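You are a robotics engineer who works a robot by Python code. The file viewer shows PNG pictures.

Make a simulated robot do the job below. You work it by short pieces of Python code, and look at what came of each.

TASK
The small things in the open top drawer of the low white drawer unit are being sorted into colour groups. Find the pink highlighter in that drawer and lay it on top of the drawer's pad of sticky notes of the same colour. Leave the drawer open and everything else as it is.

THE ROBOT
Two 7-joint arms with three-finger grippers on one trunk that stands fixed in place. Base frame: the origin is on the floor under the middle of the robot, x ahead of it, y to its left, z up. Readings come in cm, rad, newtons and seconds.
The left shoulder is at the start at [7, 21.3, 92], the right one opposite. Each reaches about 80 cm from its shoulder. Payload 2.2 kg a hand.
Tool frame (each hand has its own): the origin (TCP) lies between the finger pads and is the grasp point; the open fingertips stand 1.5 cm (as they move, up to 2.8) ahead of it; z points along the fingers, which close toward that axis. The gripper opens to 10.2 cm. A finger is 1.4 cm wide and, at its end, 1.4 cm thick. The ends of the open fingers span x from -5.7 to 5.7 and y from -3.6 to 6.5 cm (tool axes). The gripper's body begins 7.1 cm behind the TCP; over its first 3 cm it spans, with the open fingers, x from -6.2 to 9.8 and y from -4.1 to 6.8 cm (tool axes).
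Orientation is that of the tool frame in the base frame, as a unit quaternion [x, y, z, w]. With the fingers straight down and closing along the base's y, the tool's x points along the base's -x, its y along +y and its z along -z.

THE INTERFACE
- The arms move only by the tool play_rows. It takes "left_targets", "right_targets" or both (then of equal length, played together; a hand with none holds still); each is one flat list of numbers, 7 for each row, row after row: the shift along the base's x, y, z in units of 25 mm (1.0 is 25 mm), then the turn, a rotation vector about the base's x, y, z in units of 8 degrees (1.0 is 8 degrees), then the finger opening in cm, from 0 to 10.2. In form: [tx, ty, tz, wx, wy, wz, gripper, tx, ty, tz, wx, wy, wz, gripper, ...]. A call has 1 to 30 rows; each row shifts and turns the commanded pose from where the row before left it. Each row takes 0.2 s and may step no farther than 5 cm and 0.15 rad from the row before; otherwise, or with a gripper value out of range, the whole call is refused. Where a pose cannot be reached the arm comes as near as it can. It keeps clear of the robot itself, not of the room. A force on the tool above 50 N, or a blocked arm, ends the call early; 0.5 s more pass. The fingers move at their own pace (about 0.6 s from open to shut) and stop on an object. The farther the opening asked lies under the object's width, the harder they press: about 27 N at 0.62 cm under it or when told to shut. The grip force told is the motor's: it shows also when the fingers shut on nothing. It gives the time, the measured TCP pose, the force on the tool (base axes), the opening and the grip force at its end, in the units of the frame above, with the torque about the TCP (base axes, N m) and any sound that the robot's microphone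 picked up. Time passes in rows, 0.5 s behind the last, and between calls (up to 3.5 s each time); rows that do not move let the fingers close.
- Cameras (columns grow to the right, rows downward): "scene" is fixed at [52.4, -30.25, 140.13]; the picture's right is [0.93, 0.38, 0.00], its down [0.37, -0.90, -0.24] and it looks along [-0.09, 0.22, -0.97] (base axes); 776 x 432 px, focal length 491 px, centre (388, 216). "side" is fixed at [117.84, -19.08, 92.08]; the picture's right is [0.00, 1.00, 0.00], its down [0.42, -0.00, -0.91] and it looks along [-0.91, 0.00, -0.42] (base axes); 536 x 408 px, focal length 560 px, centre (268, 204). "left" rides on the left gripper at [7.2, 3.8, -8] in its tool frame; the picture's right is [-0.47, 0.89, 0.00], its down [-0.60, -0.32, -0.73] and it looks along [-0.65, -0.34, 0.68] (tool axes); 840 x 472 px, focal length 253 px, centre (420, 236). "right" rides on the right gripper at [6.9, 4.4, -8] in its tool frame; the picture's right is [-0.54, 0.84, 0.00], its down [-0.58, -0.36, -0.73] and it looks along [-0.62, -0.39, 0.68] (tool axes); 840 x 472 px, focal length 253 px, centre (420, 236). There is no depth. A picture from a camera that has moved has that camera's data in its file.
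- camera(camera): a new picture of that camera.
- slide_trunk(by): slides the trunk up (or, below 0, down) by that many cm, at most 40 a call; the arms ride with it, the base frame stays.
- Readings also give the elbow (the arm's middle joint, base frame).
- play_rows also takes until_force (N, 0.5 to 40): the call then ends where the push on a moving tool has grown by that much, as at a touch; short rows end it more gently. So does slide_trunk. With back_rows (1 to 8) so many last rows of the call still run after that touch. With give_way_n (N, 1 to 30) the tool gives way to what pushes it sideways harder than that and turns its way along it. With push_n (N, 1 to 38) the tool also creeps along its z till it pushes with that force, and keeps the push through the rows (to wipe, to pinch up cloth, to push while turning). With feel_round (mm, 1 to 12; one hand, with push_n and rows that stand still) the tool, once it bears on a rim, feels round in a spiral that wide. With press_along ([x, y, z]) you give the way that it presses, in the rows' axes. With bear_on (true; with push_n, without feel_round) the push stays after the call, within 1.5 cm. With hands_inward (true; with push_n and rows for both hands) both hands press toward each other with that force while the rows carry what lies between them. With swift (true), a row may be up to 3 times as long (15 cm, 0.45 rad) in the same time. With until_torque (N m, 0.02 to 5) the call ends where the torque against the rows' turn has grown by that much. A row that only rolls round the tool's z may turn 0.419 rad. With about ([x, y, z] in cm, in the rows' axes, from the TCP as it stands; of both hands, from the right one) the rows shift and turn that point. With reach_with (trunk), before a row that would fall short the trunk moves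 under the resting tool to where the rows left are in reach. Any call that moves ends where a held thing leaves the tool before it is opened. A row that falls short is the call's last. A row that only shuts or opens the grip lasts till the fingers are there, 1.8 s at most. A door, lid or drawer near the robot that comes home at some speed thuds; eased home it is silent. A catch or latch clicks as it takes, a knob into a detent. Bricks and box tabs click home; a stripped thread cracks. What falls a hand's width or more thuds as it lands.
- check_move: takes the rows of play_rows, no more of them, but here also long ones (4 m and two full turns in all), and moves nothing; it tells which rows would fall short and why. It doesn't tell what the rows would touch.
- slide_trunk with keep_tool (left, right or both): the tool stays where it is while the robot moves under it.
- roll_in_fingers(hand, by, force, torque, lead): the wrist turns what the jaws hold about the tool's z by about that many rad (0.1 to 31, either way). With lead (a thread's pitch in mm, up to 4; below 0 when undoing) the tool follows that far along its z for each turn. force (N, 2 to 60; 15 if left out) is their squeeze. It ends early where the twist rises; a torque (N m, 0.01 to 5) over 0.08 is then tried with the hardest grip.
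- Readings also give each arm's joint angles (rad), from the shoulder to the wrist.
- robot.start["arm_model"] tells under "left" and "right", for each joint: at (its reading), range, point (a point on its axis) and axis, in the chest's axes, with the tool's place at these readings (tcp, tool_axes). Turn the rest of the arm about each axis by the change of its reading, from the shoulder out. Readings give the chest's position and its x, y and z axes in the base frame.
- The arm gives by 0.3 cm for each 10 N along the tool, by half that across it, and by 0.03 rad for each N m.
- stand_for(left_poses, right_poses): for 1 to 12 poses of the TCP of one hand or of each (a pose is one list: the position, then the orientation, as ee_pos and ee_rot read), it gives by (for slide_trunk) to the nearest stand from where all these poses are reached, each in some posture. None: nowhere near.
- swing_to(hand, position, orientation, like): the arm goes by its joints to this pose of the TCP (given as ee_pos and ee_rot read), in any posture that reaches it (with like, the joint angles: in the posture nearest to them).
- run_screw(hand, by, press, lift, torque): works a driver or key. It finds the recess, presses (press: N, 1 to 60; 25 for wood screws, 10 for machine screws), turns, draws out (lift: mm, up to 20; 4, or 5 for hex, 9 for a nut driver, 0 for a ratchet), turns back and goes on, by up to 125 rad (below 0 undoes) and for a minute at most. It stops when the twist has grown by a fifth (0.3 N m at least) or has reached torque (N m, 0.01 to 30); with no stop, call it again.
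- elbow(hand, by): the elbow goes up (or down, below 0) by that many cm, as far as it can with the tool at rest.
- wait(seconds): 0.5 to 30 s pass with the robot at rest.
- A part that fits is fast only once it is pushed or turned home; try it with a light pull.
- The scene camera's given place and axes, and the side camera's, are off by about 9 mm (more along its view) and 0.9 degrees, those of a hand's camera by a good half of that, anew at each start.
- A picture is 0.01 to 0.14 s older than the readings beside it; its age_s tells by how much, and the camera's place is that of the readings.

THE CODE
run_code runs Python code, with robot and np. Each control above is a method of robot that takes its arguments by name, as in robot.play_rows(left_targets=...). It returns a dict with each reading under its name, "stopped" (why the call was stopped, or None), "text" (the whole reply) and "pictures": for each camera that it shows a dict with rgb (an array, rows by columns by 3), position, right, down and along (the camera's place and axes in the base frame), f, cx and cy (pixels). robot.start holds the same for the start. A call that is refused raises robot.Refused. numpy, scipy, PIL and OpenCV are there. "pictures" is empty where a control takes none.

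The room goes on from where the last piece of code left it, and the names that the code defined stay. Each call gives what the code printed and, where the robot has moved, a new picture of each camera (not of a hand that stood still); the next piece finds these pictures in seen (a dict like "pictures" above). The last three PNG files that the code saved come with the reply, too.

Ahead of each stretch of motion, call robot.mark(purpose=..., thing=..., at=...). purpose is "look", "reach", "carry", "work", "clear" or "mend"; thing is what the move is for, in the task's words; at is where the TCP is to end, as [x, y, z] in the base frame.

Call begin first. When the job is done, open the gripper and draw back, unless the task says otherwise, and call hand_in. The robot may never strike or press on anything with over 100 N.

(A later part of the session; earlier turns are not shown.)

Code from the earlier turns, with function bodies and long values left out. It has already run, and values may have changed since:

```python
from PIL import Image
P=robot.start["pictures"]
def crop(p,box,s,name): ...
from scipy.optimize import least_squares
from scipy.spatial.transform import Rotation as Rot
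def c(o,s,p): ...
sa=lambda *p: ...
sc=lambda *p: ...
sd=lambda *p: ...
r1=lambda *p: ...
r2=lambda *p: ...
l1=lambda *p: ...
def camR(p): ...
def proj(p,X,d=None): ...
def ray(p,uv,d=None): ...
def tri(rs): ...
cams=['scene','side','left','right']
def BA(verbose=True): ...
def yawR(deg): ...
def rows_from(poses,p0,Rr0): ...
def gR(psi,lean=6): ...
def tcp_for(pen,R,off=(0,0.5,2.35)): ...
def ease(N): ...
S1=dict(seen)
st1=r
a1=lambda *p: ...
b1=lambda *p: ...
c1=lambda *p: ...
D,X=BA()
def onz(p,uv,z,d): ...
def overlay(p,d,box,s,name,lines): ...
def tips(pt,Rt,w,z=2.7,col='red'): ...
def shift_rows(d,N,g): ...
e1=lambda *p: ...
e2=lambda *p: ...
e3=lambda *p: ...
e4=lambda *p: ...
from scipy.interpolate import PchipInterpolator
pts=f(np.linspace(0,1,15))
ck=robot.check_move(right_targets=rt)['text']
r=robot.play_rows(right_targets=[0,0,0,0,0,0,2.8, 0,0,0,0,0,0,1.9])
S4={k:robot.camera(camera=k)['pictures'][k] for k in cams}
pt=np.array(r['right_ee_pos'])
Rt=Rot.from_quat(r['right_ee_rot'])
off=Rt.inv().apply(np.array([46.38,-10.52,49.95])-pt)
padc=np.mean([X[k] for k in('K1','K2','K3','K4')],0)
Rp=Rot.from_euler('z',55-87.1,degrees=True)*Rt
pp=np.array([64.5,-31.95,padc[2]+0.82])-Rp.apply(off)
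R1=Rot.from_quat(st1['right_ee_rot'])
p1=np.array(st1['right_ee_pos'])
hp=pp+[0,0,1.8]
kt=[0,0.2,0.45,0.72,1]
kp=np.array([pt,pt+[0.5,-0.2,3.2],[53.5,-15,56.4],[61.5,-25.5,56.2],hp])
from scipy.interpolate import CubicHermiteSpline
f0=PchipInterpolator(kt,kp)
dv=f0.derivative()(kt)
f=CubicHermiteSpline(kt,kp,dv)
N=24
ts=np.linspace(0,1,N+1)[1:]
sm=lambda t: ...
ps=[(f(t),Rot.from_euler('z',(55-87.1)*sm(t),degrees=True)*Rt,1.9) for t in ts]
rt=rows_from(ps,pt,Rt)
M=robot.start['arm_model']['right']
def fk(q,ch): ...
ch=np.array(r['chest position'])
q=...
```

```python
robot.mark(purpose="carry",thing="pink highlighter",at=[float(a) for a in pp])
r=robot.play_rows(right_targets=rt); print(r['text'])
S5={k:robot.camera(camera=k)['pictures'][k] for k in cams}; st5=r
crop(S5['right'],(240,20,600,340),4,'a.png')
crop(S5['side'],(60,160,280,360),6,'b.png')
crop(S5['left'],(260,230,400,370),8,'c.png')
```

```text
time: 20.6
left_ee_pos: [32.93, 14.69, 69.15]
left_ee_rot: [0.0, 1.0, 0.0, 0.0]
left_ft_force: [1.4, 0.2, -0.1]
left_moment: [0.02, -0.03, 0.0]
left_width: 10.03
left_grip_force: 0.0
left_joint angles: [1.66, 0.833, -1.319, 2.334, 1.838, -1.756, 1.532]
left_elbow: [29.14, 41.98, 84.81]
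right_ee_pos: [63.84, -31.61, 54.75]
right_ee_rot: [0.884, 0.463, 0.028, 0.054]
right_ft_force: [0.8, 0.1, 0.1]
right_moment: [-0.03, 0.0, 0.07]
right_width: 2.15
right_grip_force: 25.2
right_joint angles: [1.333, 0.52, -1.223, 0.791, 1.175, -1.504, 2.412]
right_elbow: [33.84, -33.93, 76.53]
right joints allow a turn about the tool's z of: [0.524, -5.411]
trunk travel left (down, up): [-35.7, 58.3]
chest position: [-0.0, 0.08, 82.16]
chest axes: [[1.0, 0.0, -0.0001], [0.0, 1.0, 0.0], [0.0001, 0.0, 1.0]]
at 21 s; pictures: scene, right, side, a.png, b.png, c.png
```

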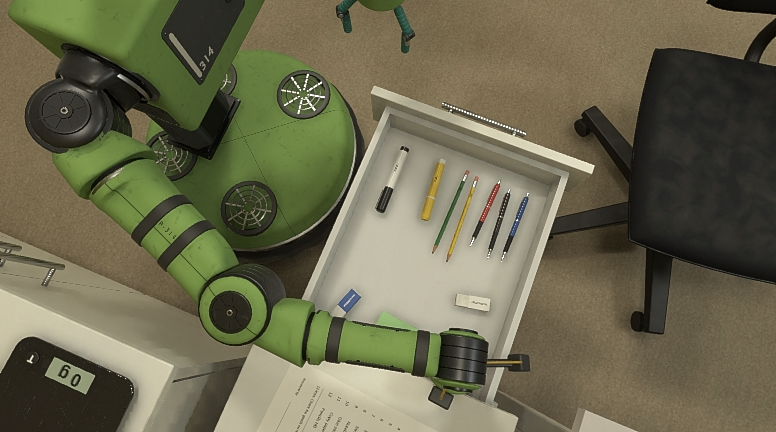

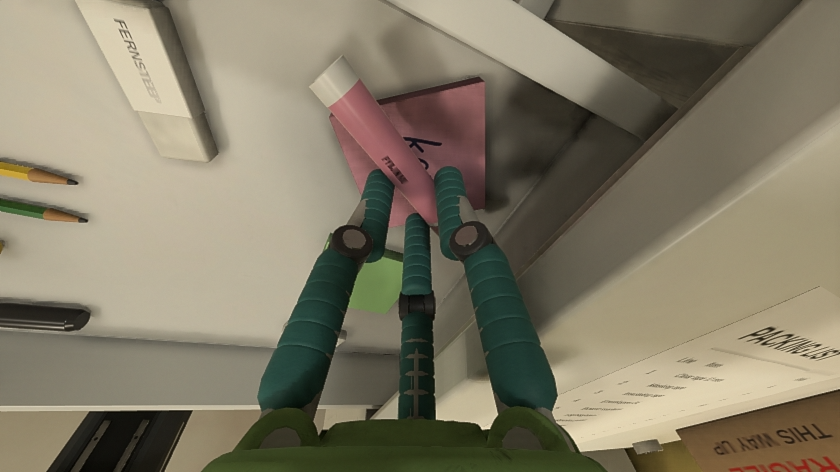

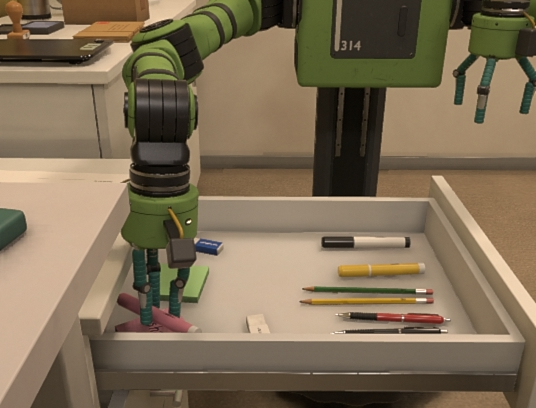

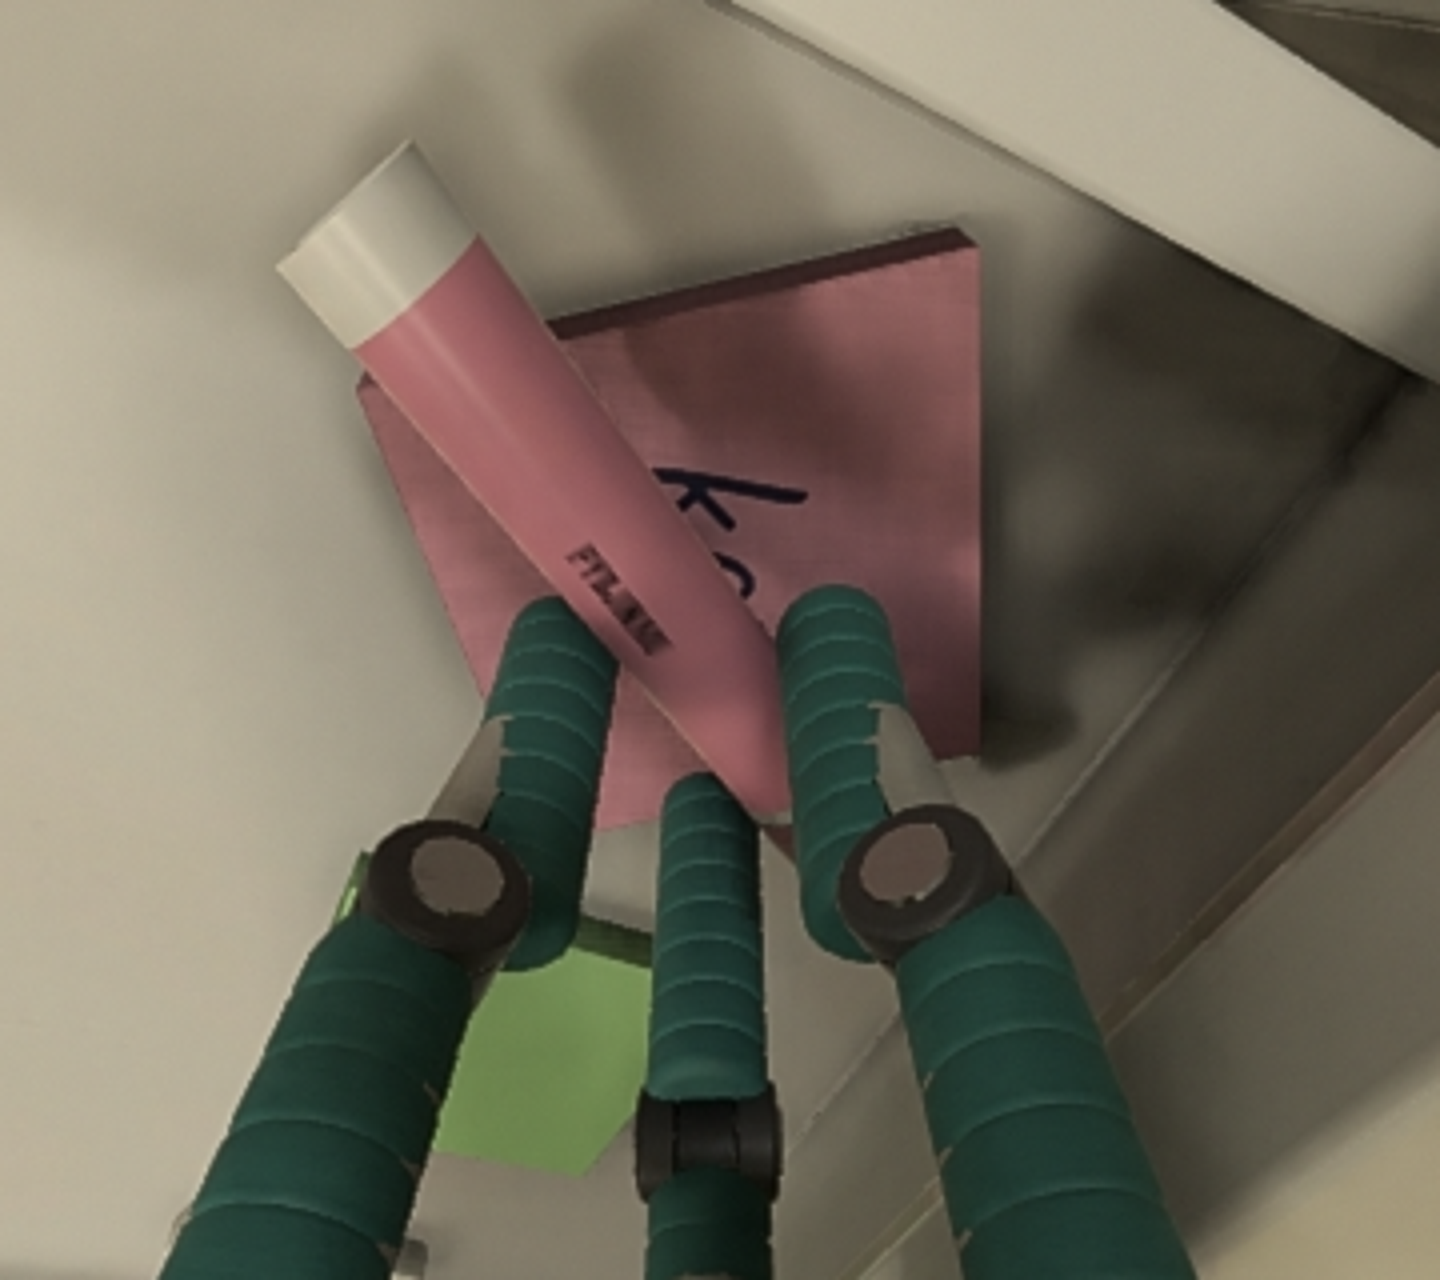

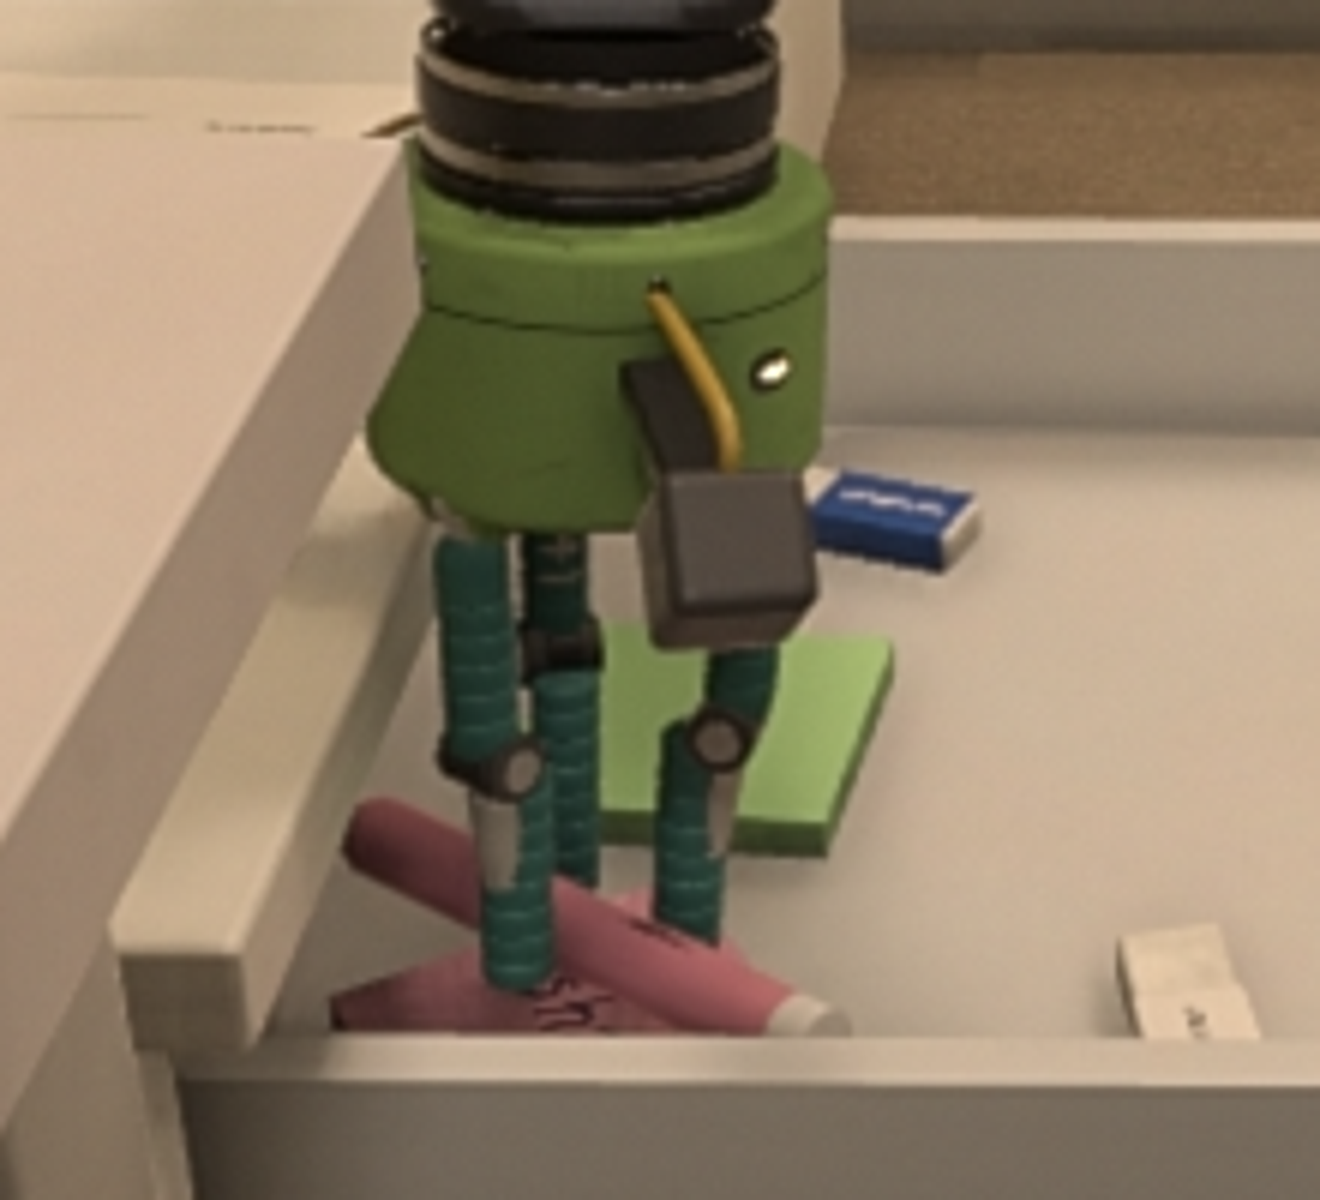

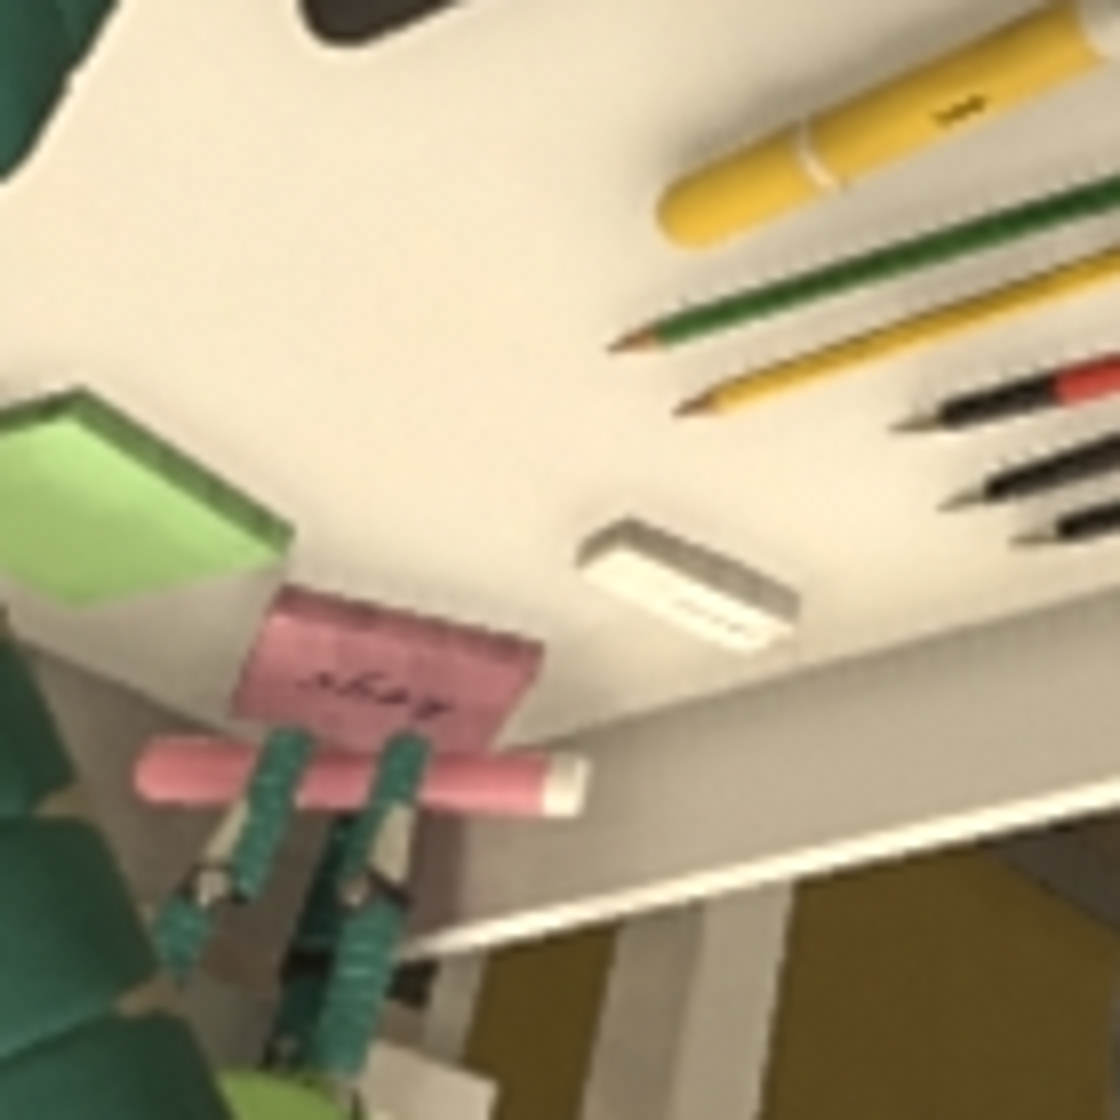

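```python
for n,uv in [('K2',(358,389)),('K3',(978,247)),('K4',(979,754))]:
    print(n,onz(S5['right'],c((240,20),4,uv),50.02,D['right'])-X[n])
dz=[0.2,0.3,0.3,0.25,0.2,0.15,0.1,0.1,0.08,0.08,0.08,0.08,0.08,0.08]
rt=[]
for i,d in enumerate(dz): rt+=[0,-0.02 if i<4 else 0,-d/2.5,0,0,0,1.9]
robot.mark(purpose="carry",thing="pink highlighter",at=[float(a) for a in pp])
r=robot.play_rows(right_targets=rt,until_force=2.0); print(r['text'])
S6={k:robot.camera(camera=k)['pictures'][k] for k in cams}
crop(S6['right'],(240,20,600,340),4,'a.png')
crop(S6['side'],(60,160,280,360),6,'b.png')
crop(S6['left'],(260,260,370,370),10,'c.png')
```

```text
K2 [-0.12995503  0.13677115  0.06875447]
K3 [-0.01576753  0.13080835 -0.06937315]
K4 [-0.19048289  0.10771723  0.04643044]
time: 23.6
left_ee_pos: [32.92, 14.7, 69.15]
left_ee_rot: [0.0, 1.0, 0.0, 0.0]
left_ft_force: [0.1, 0.5, -0.1]
left_moment: [-0.01, 0.02, 0.06]
left_width: 10.03
left_grip_force: 0.0
left_joint angles: [1.66, 0.833, -1.319, 2.334, 1.838, -1.756, 1.532]
left_elbow: [29.14, 41.98, 84.81]
right_ee_pos: [63.89, -32.01, 53.14]
right_ee_rot: [0.884, 0.463, 0.027, 0.054]
right_ft_force: [-0.6, 0.6, 0.6]
right_moment: [0.0, 0.03, -0.01]
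right_width: 2.15
right_grip_force: 24.8
right_joint angles: [1.306, 0.511, -1.222, 0.763, 1.164, -1.471, 2.398]
right_elbow: [33.82, -33.35, 75.88]
right joints allow a turn about the tool's z of: [0.524, -5.411]
trunk travel left (down, up): [-35.8, 58.2]
chest position: [-0.0, 0.08, 82.15]
chest axes: [[1.0, 0.0, 0.0001], [0.0, 1.0, 0.0], [-0.0001, 0.0, 1.0]]
stopped in row 13 (right hand): the force on the tool changed by as much as was asked; the commanded pose now lies on the row's line, as far along as the tool got
at 24 s; pictures: scene, right, side, a.png, b.png, c.png
```

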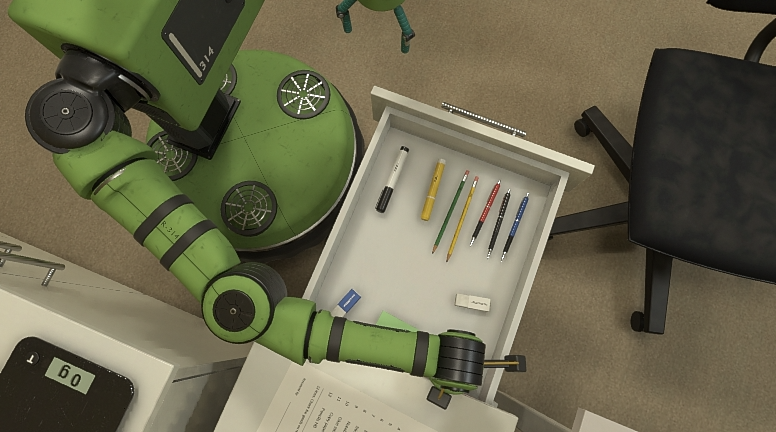

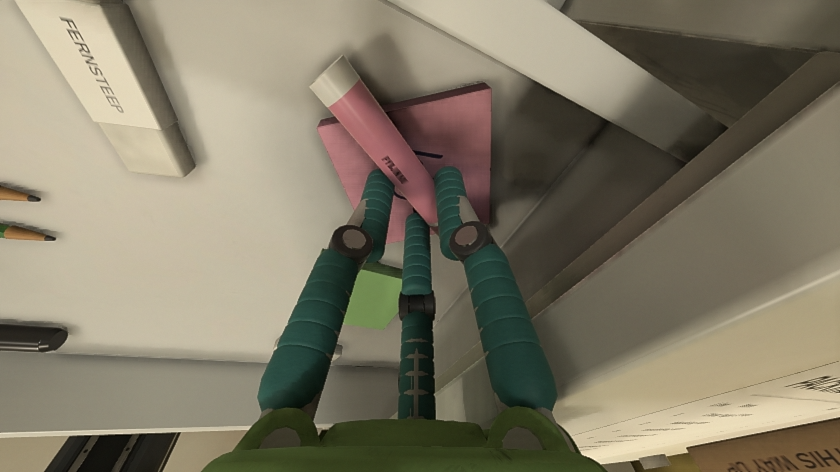

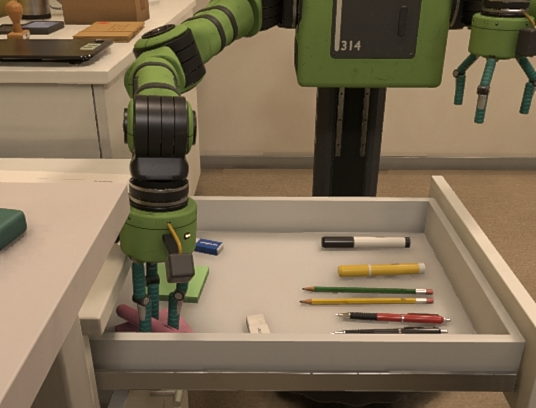

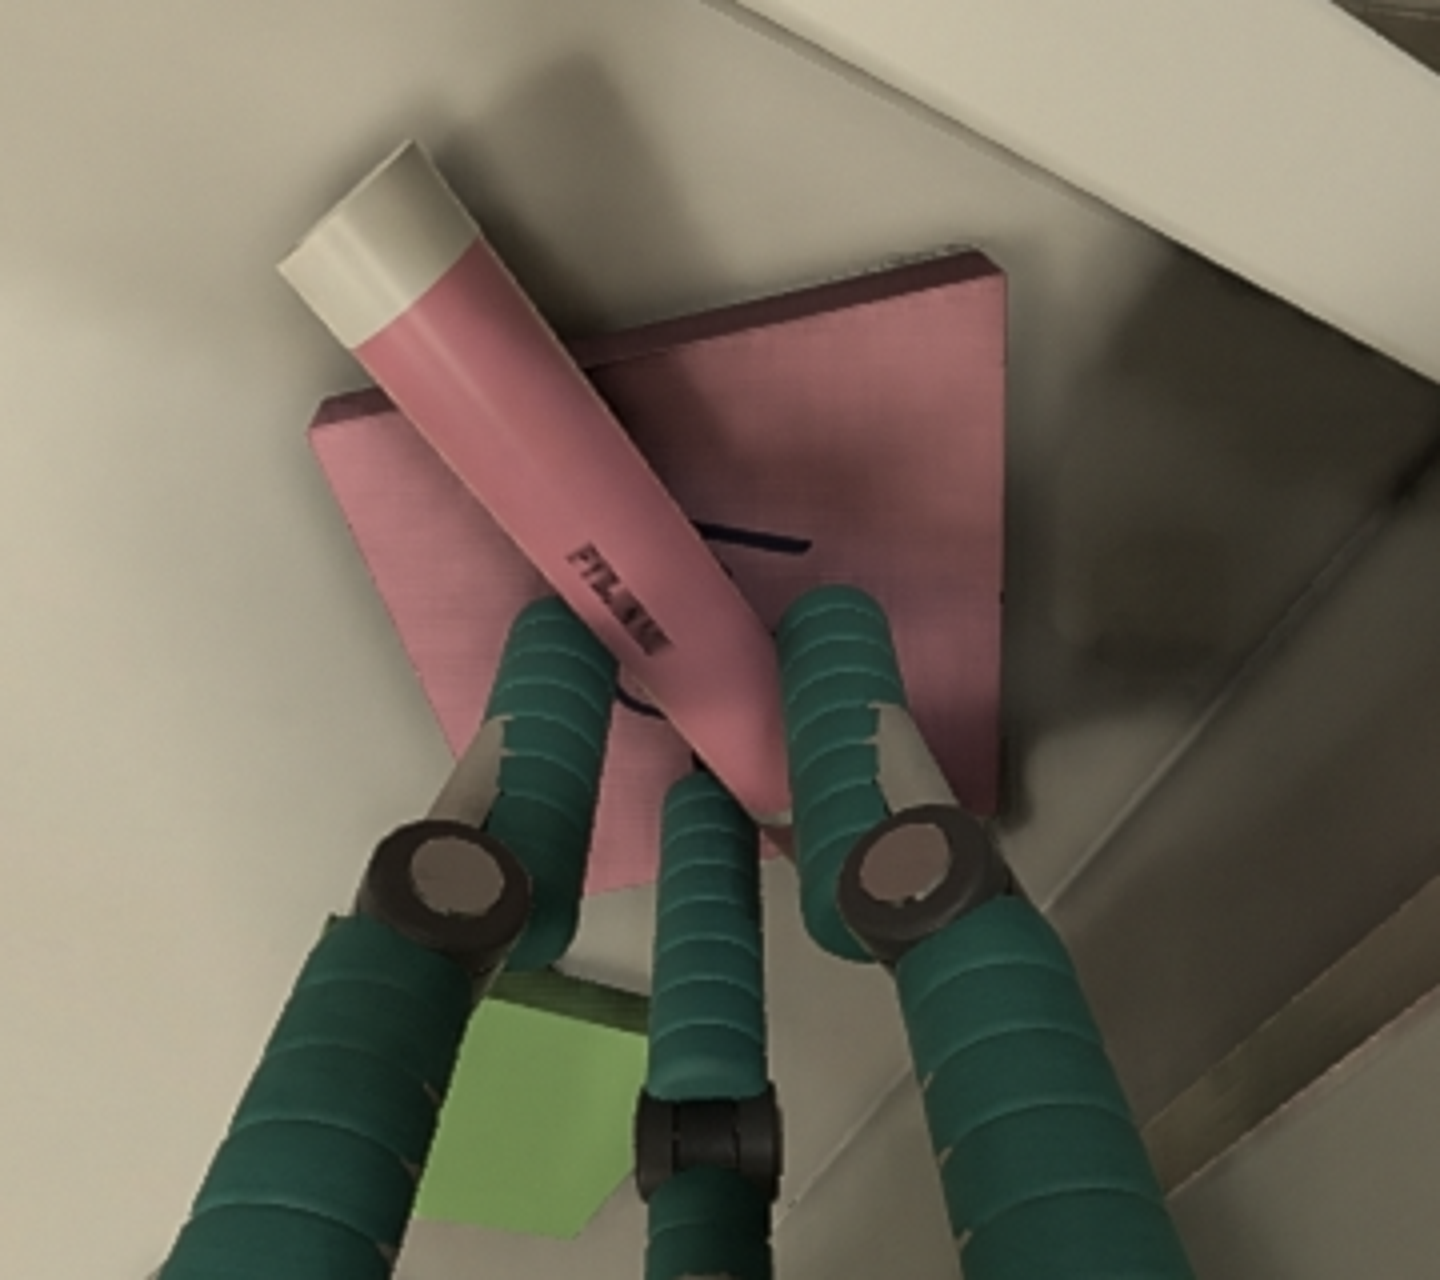

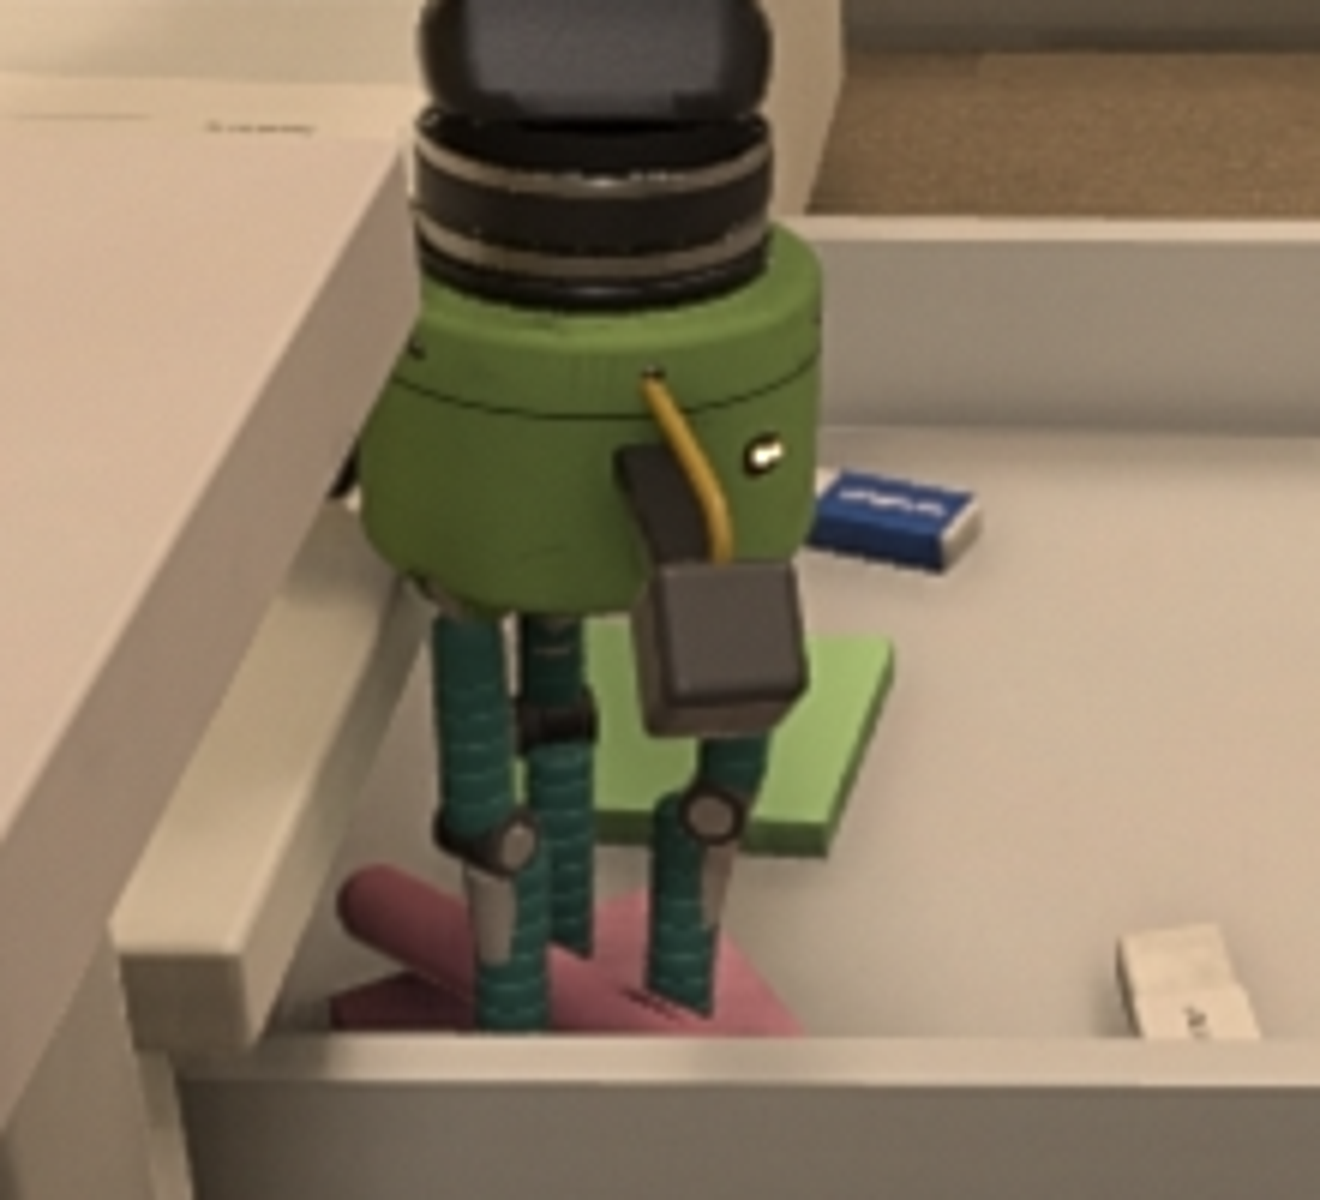

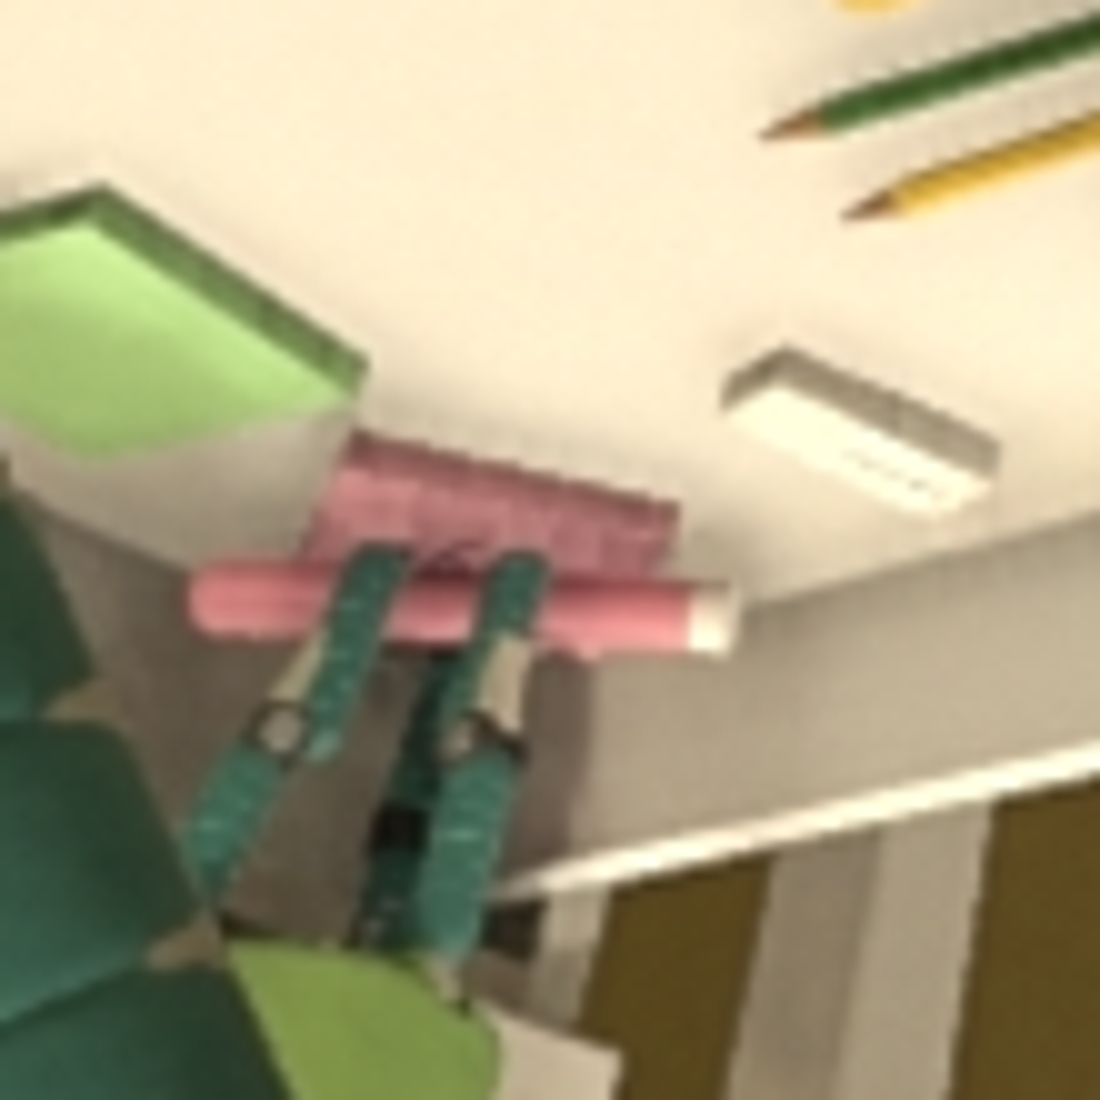

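```python
robot.mark(purpose="clear",thing="pink highlighter",at=[56.0,-21.0,66.0])
r=robot.play_rows(right_targets=[0,0,0,0,0,0,2.6, 0,0,0,0,0,0,3.6]); print(r['text'])
p=robot.camera(camera='right')['pictures']['right']; crop(p,(240,20,600,340),4,'a.png')
```

```text
time: 24.1
left_ee_pos: [32.93, 14.69, 69.16]
left_ee_rot: [-0.001, 1.0, 0.0, 0.0]
left_ft_force: [0.5, -1.3, -0.4]
left_mean force: [-0.01, -0.11, -0.16]
left_moment: [0.02, 0.0, 0.01]
left_width: 10.03
left_grip_force: 0.1
left_joint angles: [1.66, 0.833, -1.319, 2.334, 1.838, -1.756, 1.532]
left_elbow: [29.14, 41.98, 84.81]
right_ee_pos: [63.88, -32.01, 53.13]
right_ee_rot: [0.884, 0.463, 0.027, 0.054]
right_ft_force: [-0.5, 0.7, 0.2]
right_mean force: [0.14, 0.07, -0.33]
right_moment: [0.01, -0.01, 0.04]
right_width: 3.41
right_grip_force: 0.0
right_joint angles: [1.306, 0.511, -1.222, 0.763, 1.164, -1.471, 2.398]
right_elbow: [33.82, -33.35, 75.88]
right joints allow a turn about the tool's z of: [0.524, -5.411]
trunk travel left (down, up): [-35.8, 58.2]
chest position: [-0.0, 0.08, 82.16]
chest axes: [[1.0, 0.0, 0.0], [0.0, 1.0, 0.0], [0.0, 0.0, 1.0]]
at 24 s; pictures: scene, right, side, a.png
```

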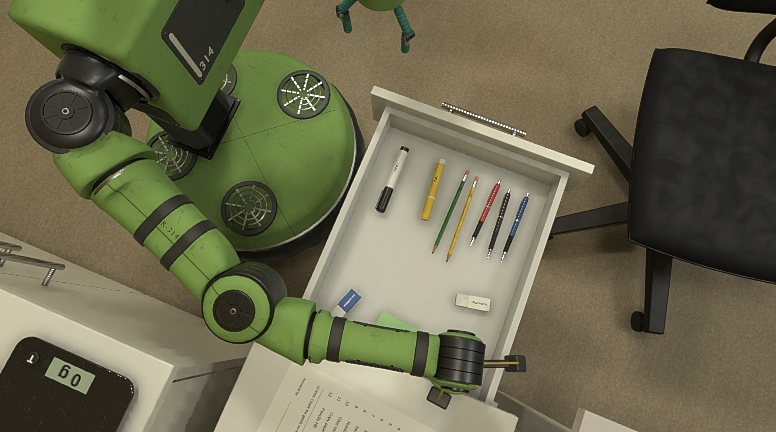

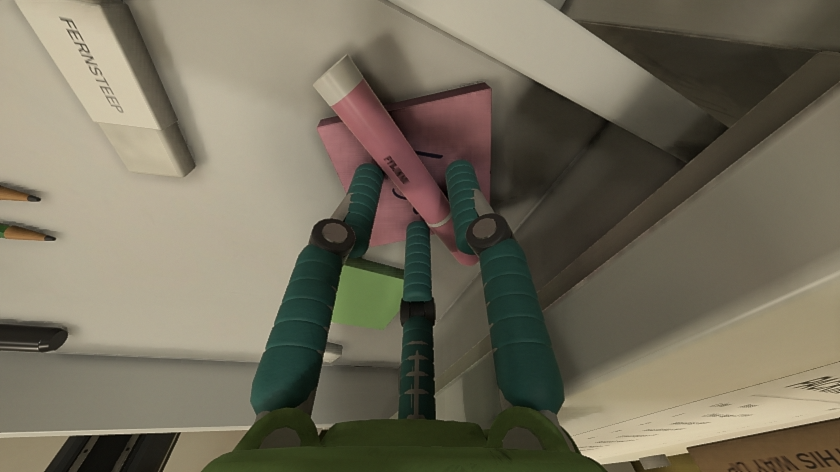

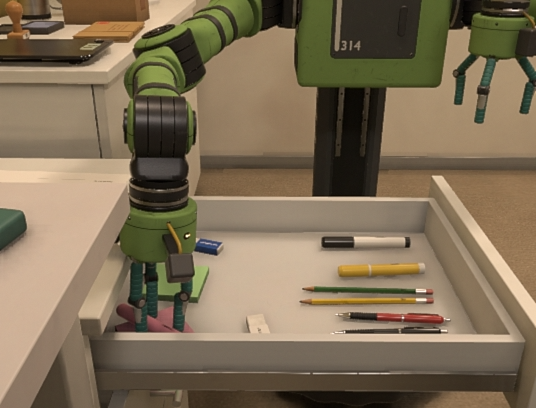

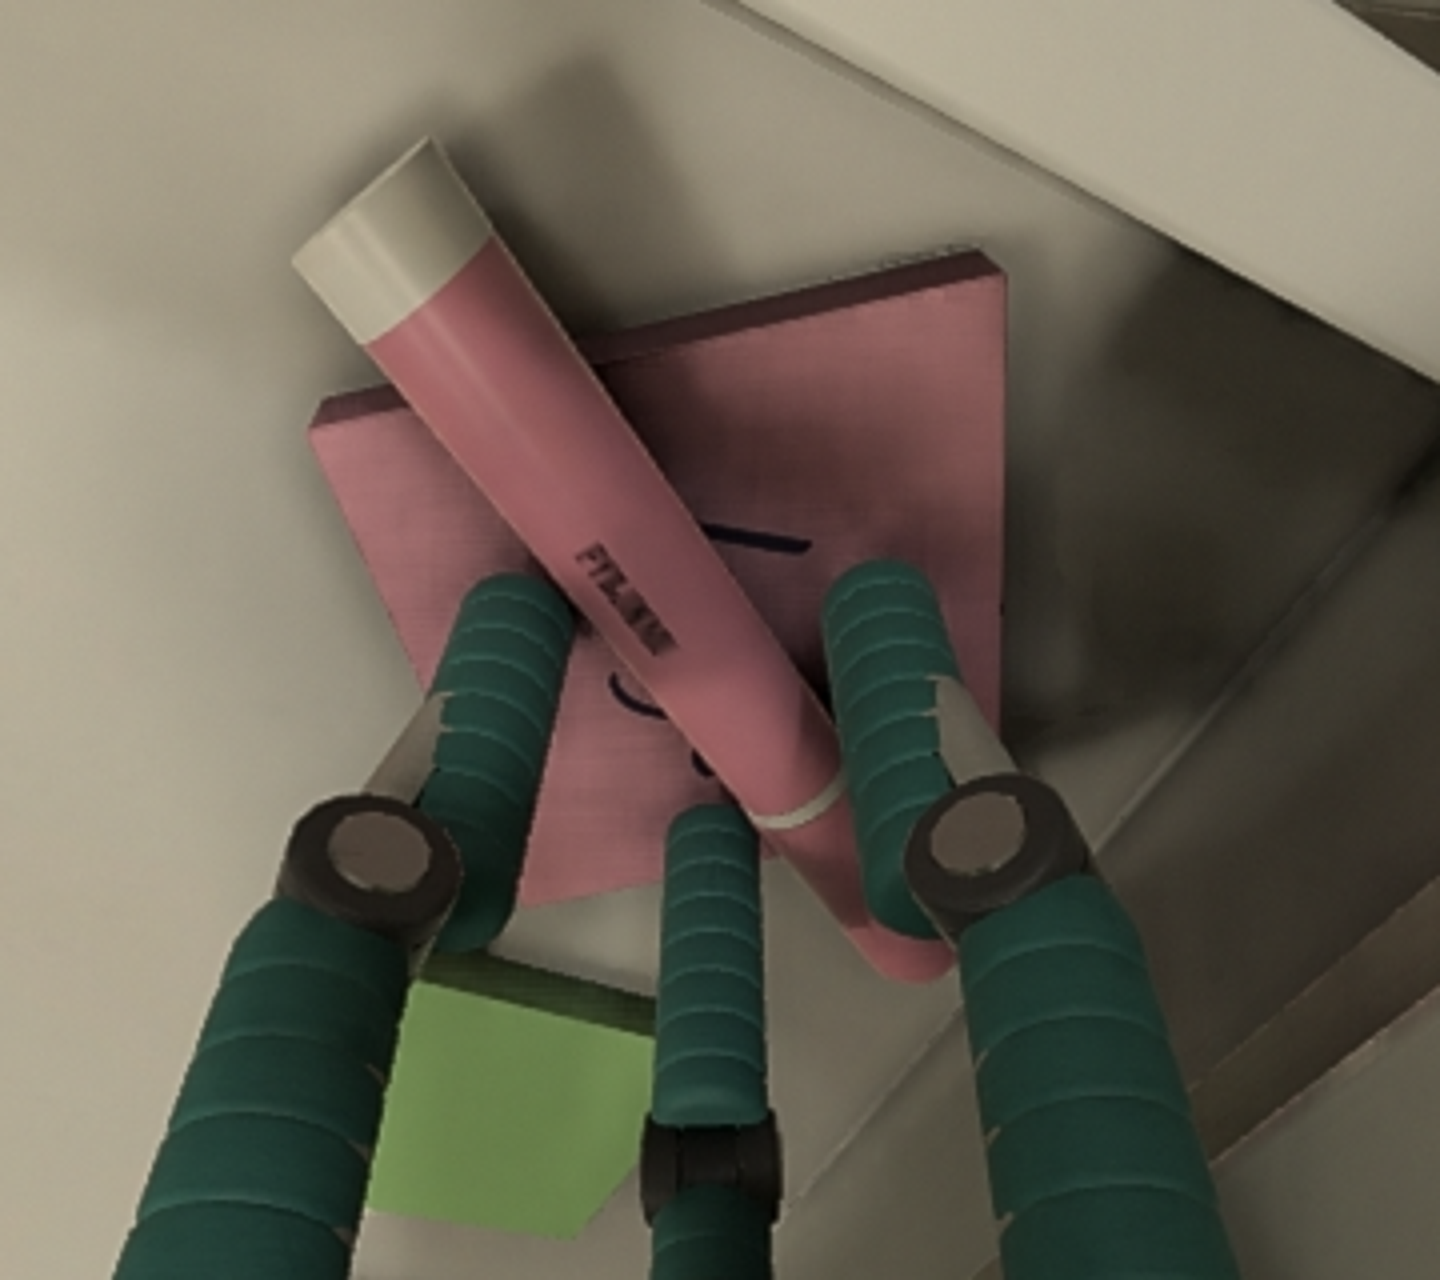

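```python
pt=np.array(r['right_ee_pos']);Rt=Rot.from_quat(r['right_ee_rot'])
d=Rt.apply([1.1,0,-2.2])
p1=pt+d; end=np.array([56.5,-20.5,65.5])
f=CubicHermiteSpline([0,0.3,1],[pt,p1,end],[0*d,d*2/0.3,0*d])
N=18
ps=[]
for t in np.linspace(0,1,N+1)[1:]:
    ps.append((f(t),Rt,float(3.6+6.4*np.clip((t-0.62)/0.3,0,1))))
for p,_,g in ps[::2]: print(np.round(p,1),round(g,1))
rt=rows_from(ps,pt,Rt)
ck=robot.check_move(right_targets=rt)['text']; print(ck)
if ck.startswith('every row'):
    robot.mark(purpose="clear",thing="pink highlighter",at=[float(a) for a in end])
    r=robot.play_rows(right_targets=rt); print(r['text'])
    S7={k:robot.camera(camera=k)['pictures'][k] for k in cams}
    a=Image.fromarray(P['scene']['rgb']).crop((280,80,610,432)); b=Image.fromarray(S7['scene']['rgb']).crop((280,80,610,432))
    im=Image.new('RGB',(660,352)); im.paste(a,(0,0)); im.paste(b,(330,0)); im.resize((1650,880),Image.BICUBIC).save('a.png')
    crop(S7['left'],(260,260,370,370),8,'c.png')
```

```text
[ 63.9 -32.   53.2] 3.6
[ 64.  -31.7  53.8] 3.6
[ 64.2 -31.1  55. ] 3.6
[ 64.1 -30.   56.7] 3.6
[ 63.  -28.2  58.8] 3.6
[ 61.3 -25.9  61. ] 3.6
[ 59.4 -23.7  62.9] 5.8
[ 57.7 -21.8  64.5] 8.2
[ 56.7 -20.7  65.4] 10.0
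every row is in reach
time: 28.3
left_ee_pos: [32.93, 14.69, 69.15]
left_ee_rot: [0.0, 1.0, 0.0, 0.0]
left_ft_force: [0.1, 0.8, 0.7]
left_moment: [0.02, -0.02, 0.03]
left_width: 10.03
left_grip_force: 0.1
left_joint angles: [1.66, 0.833, -1.319, 2.334, 1.836, -1.756, 1.532]
left_elbow: [29.14, 41.98, 84.81]
right_ee_pos: [56.35, -20.3, 65.49]
right_ee_rot: [0.885, 0.462, 0.029, 0.056]
right_ft_force: [-0.5, -0.5, 0.2]
right_moment: [-0.01, 0.0, 0.01]
right_width: 9.75
right_grip_force: 0.0
right_joint angles: [1.41, 0.59, -1.157, 1.436, 1.262, -1.847, 2.932]
right_elbow: [33.36, -35.56, 78.86]
right joints allow a turn about the tool's z of: [0.0, -5.934]
trunk travel left (down, up): [-35.8, 58.2]
chest position: [-0.0, 0.08, 82.17]
chest axes: [[1.0, 0.0, -0.0001], [0.0, 1.0, 0.0], [0.0001, 0.0, 1.0]]
at 28 s; pictures: scene, right, side, a.png, c.png
```

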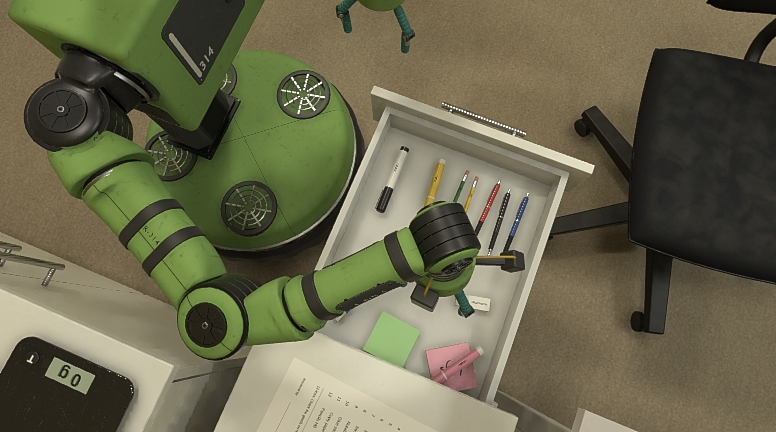

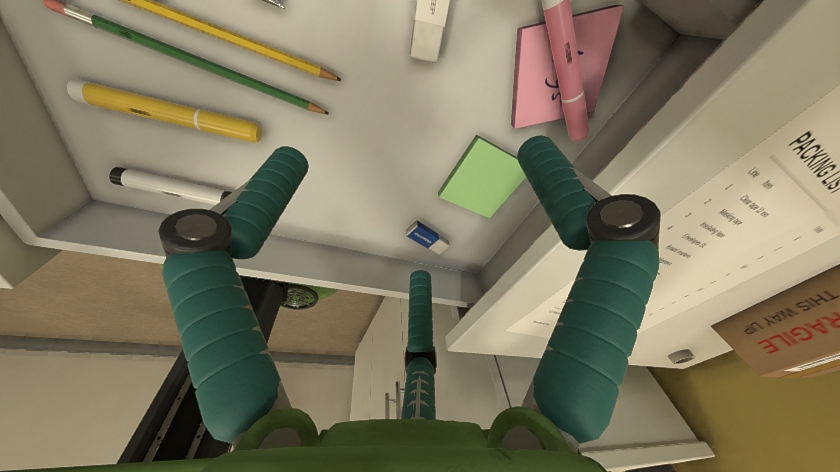

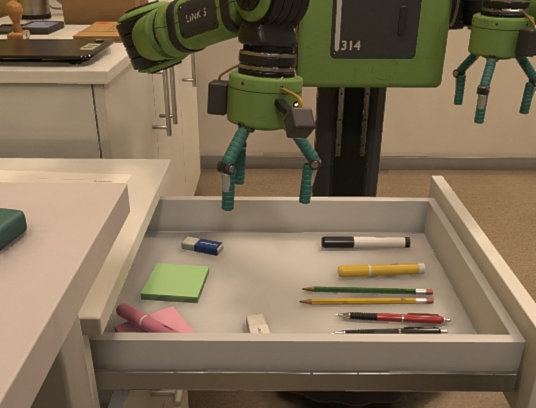

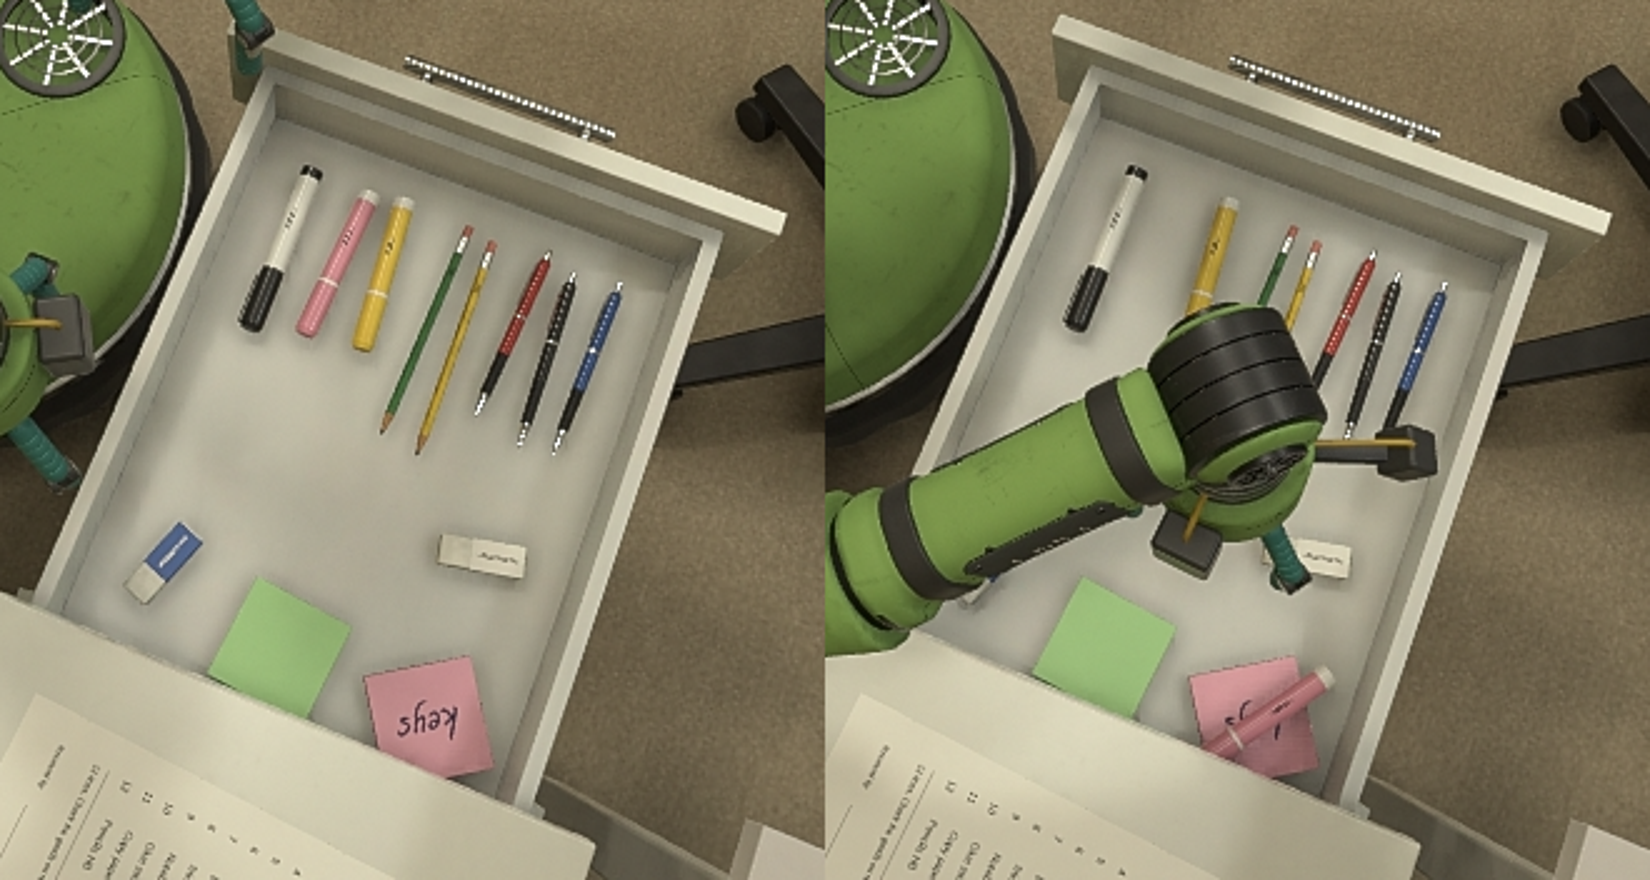

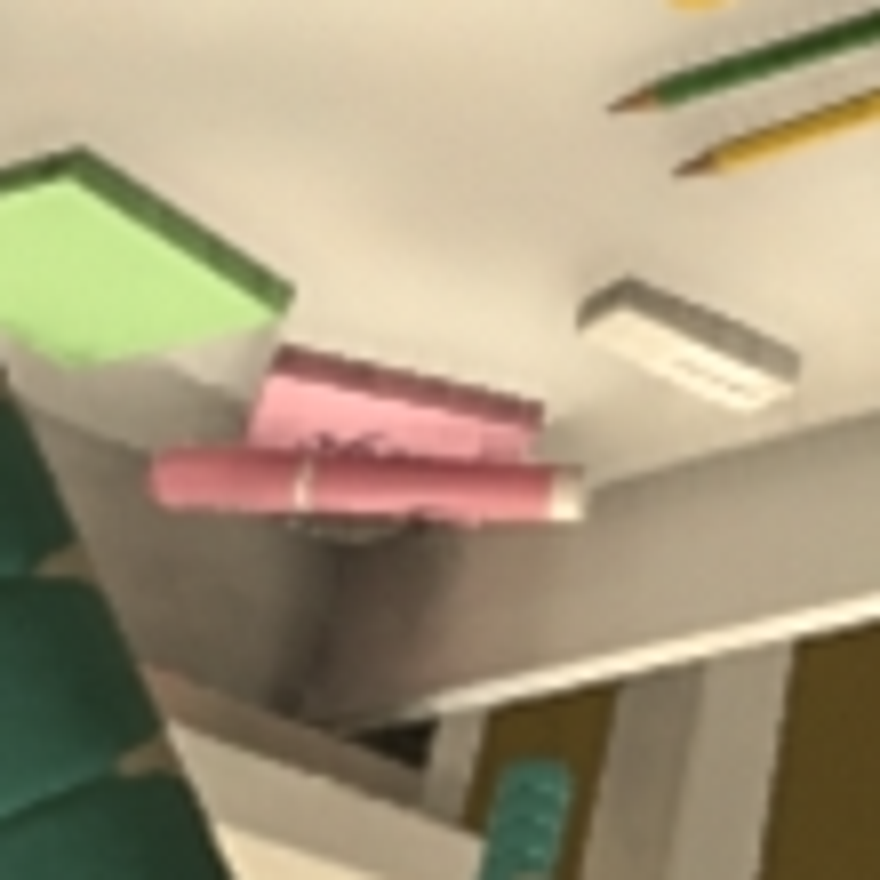

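Request:
hand_in()

```text
Handed in.
```

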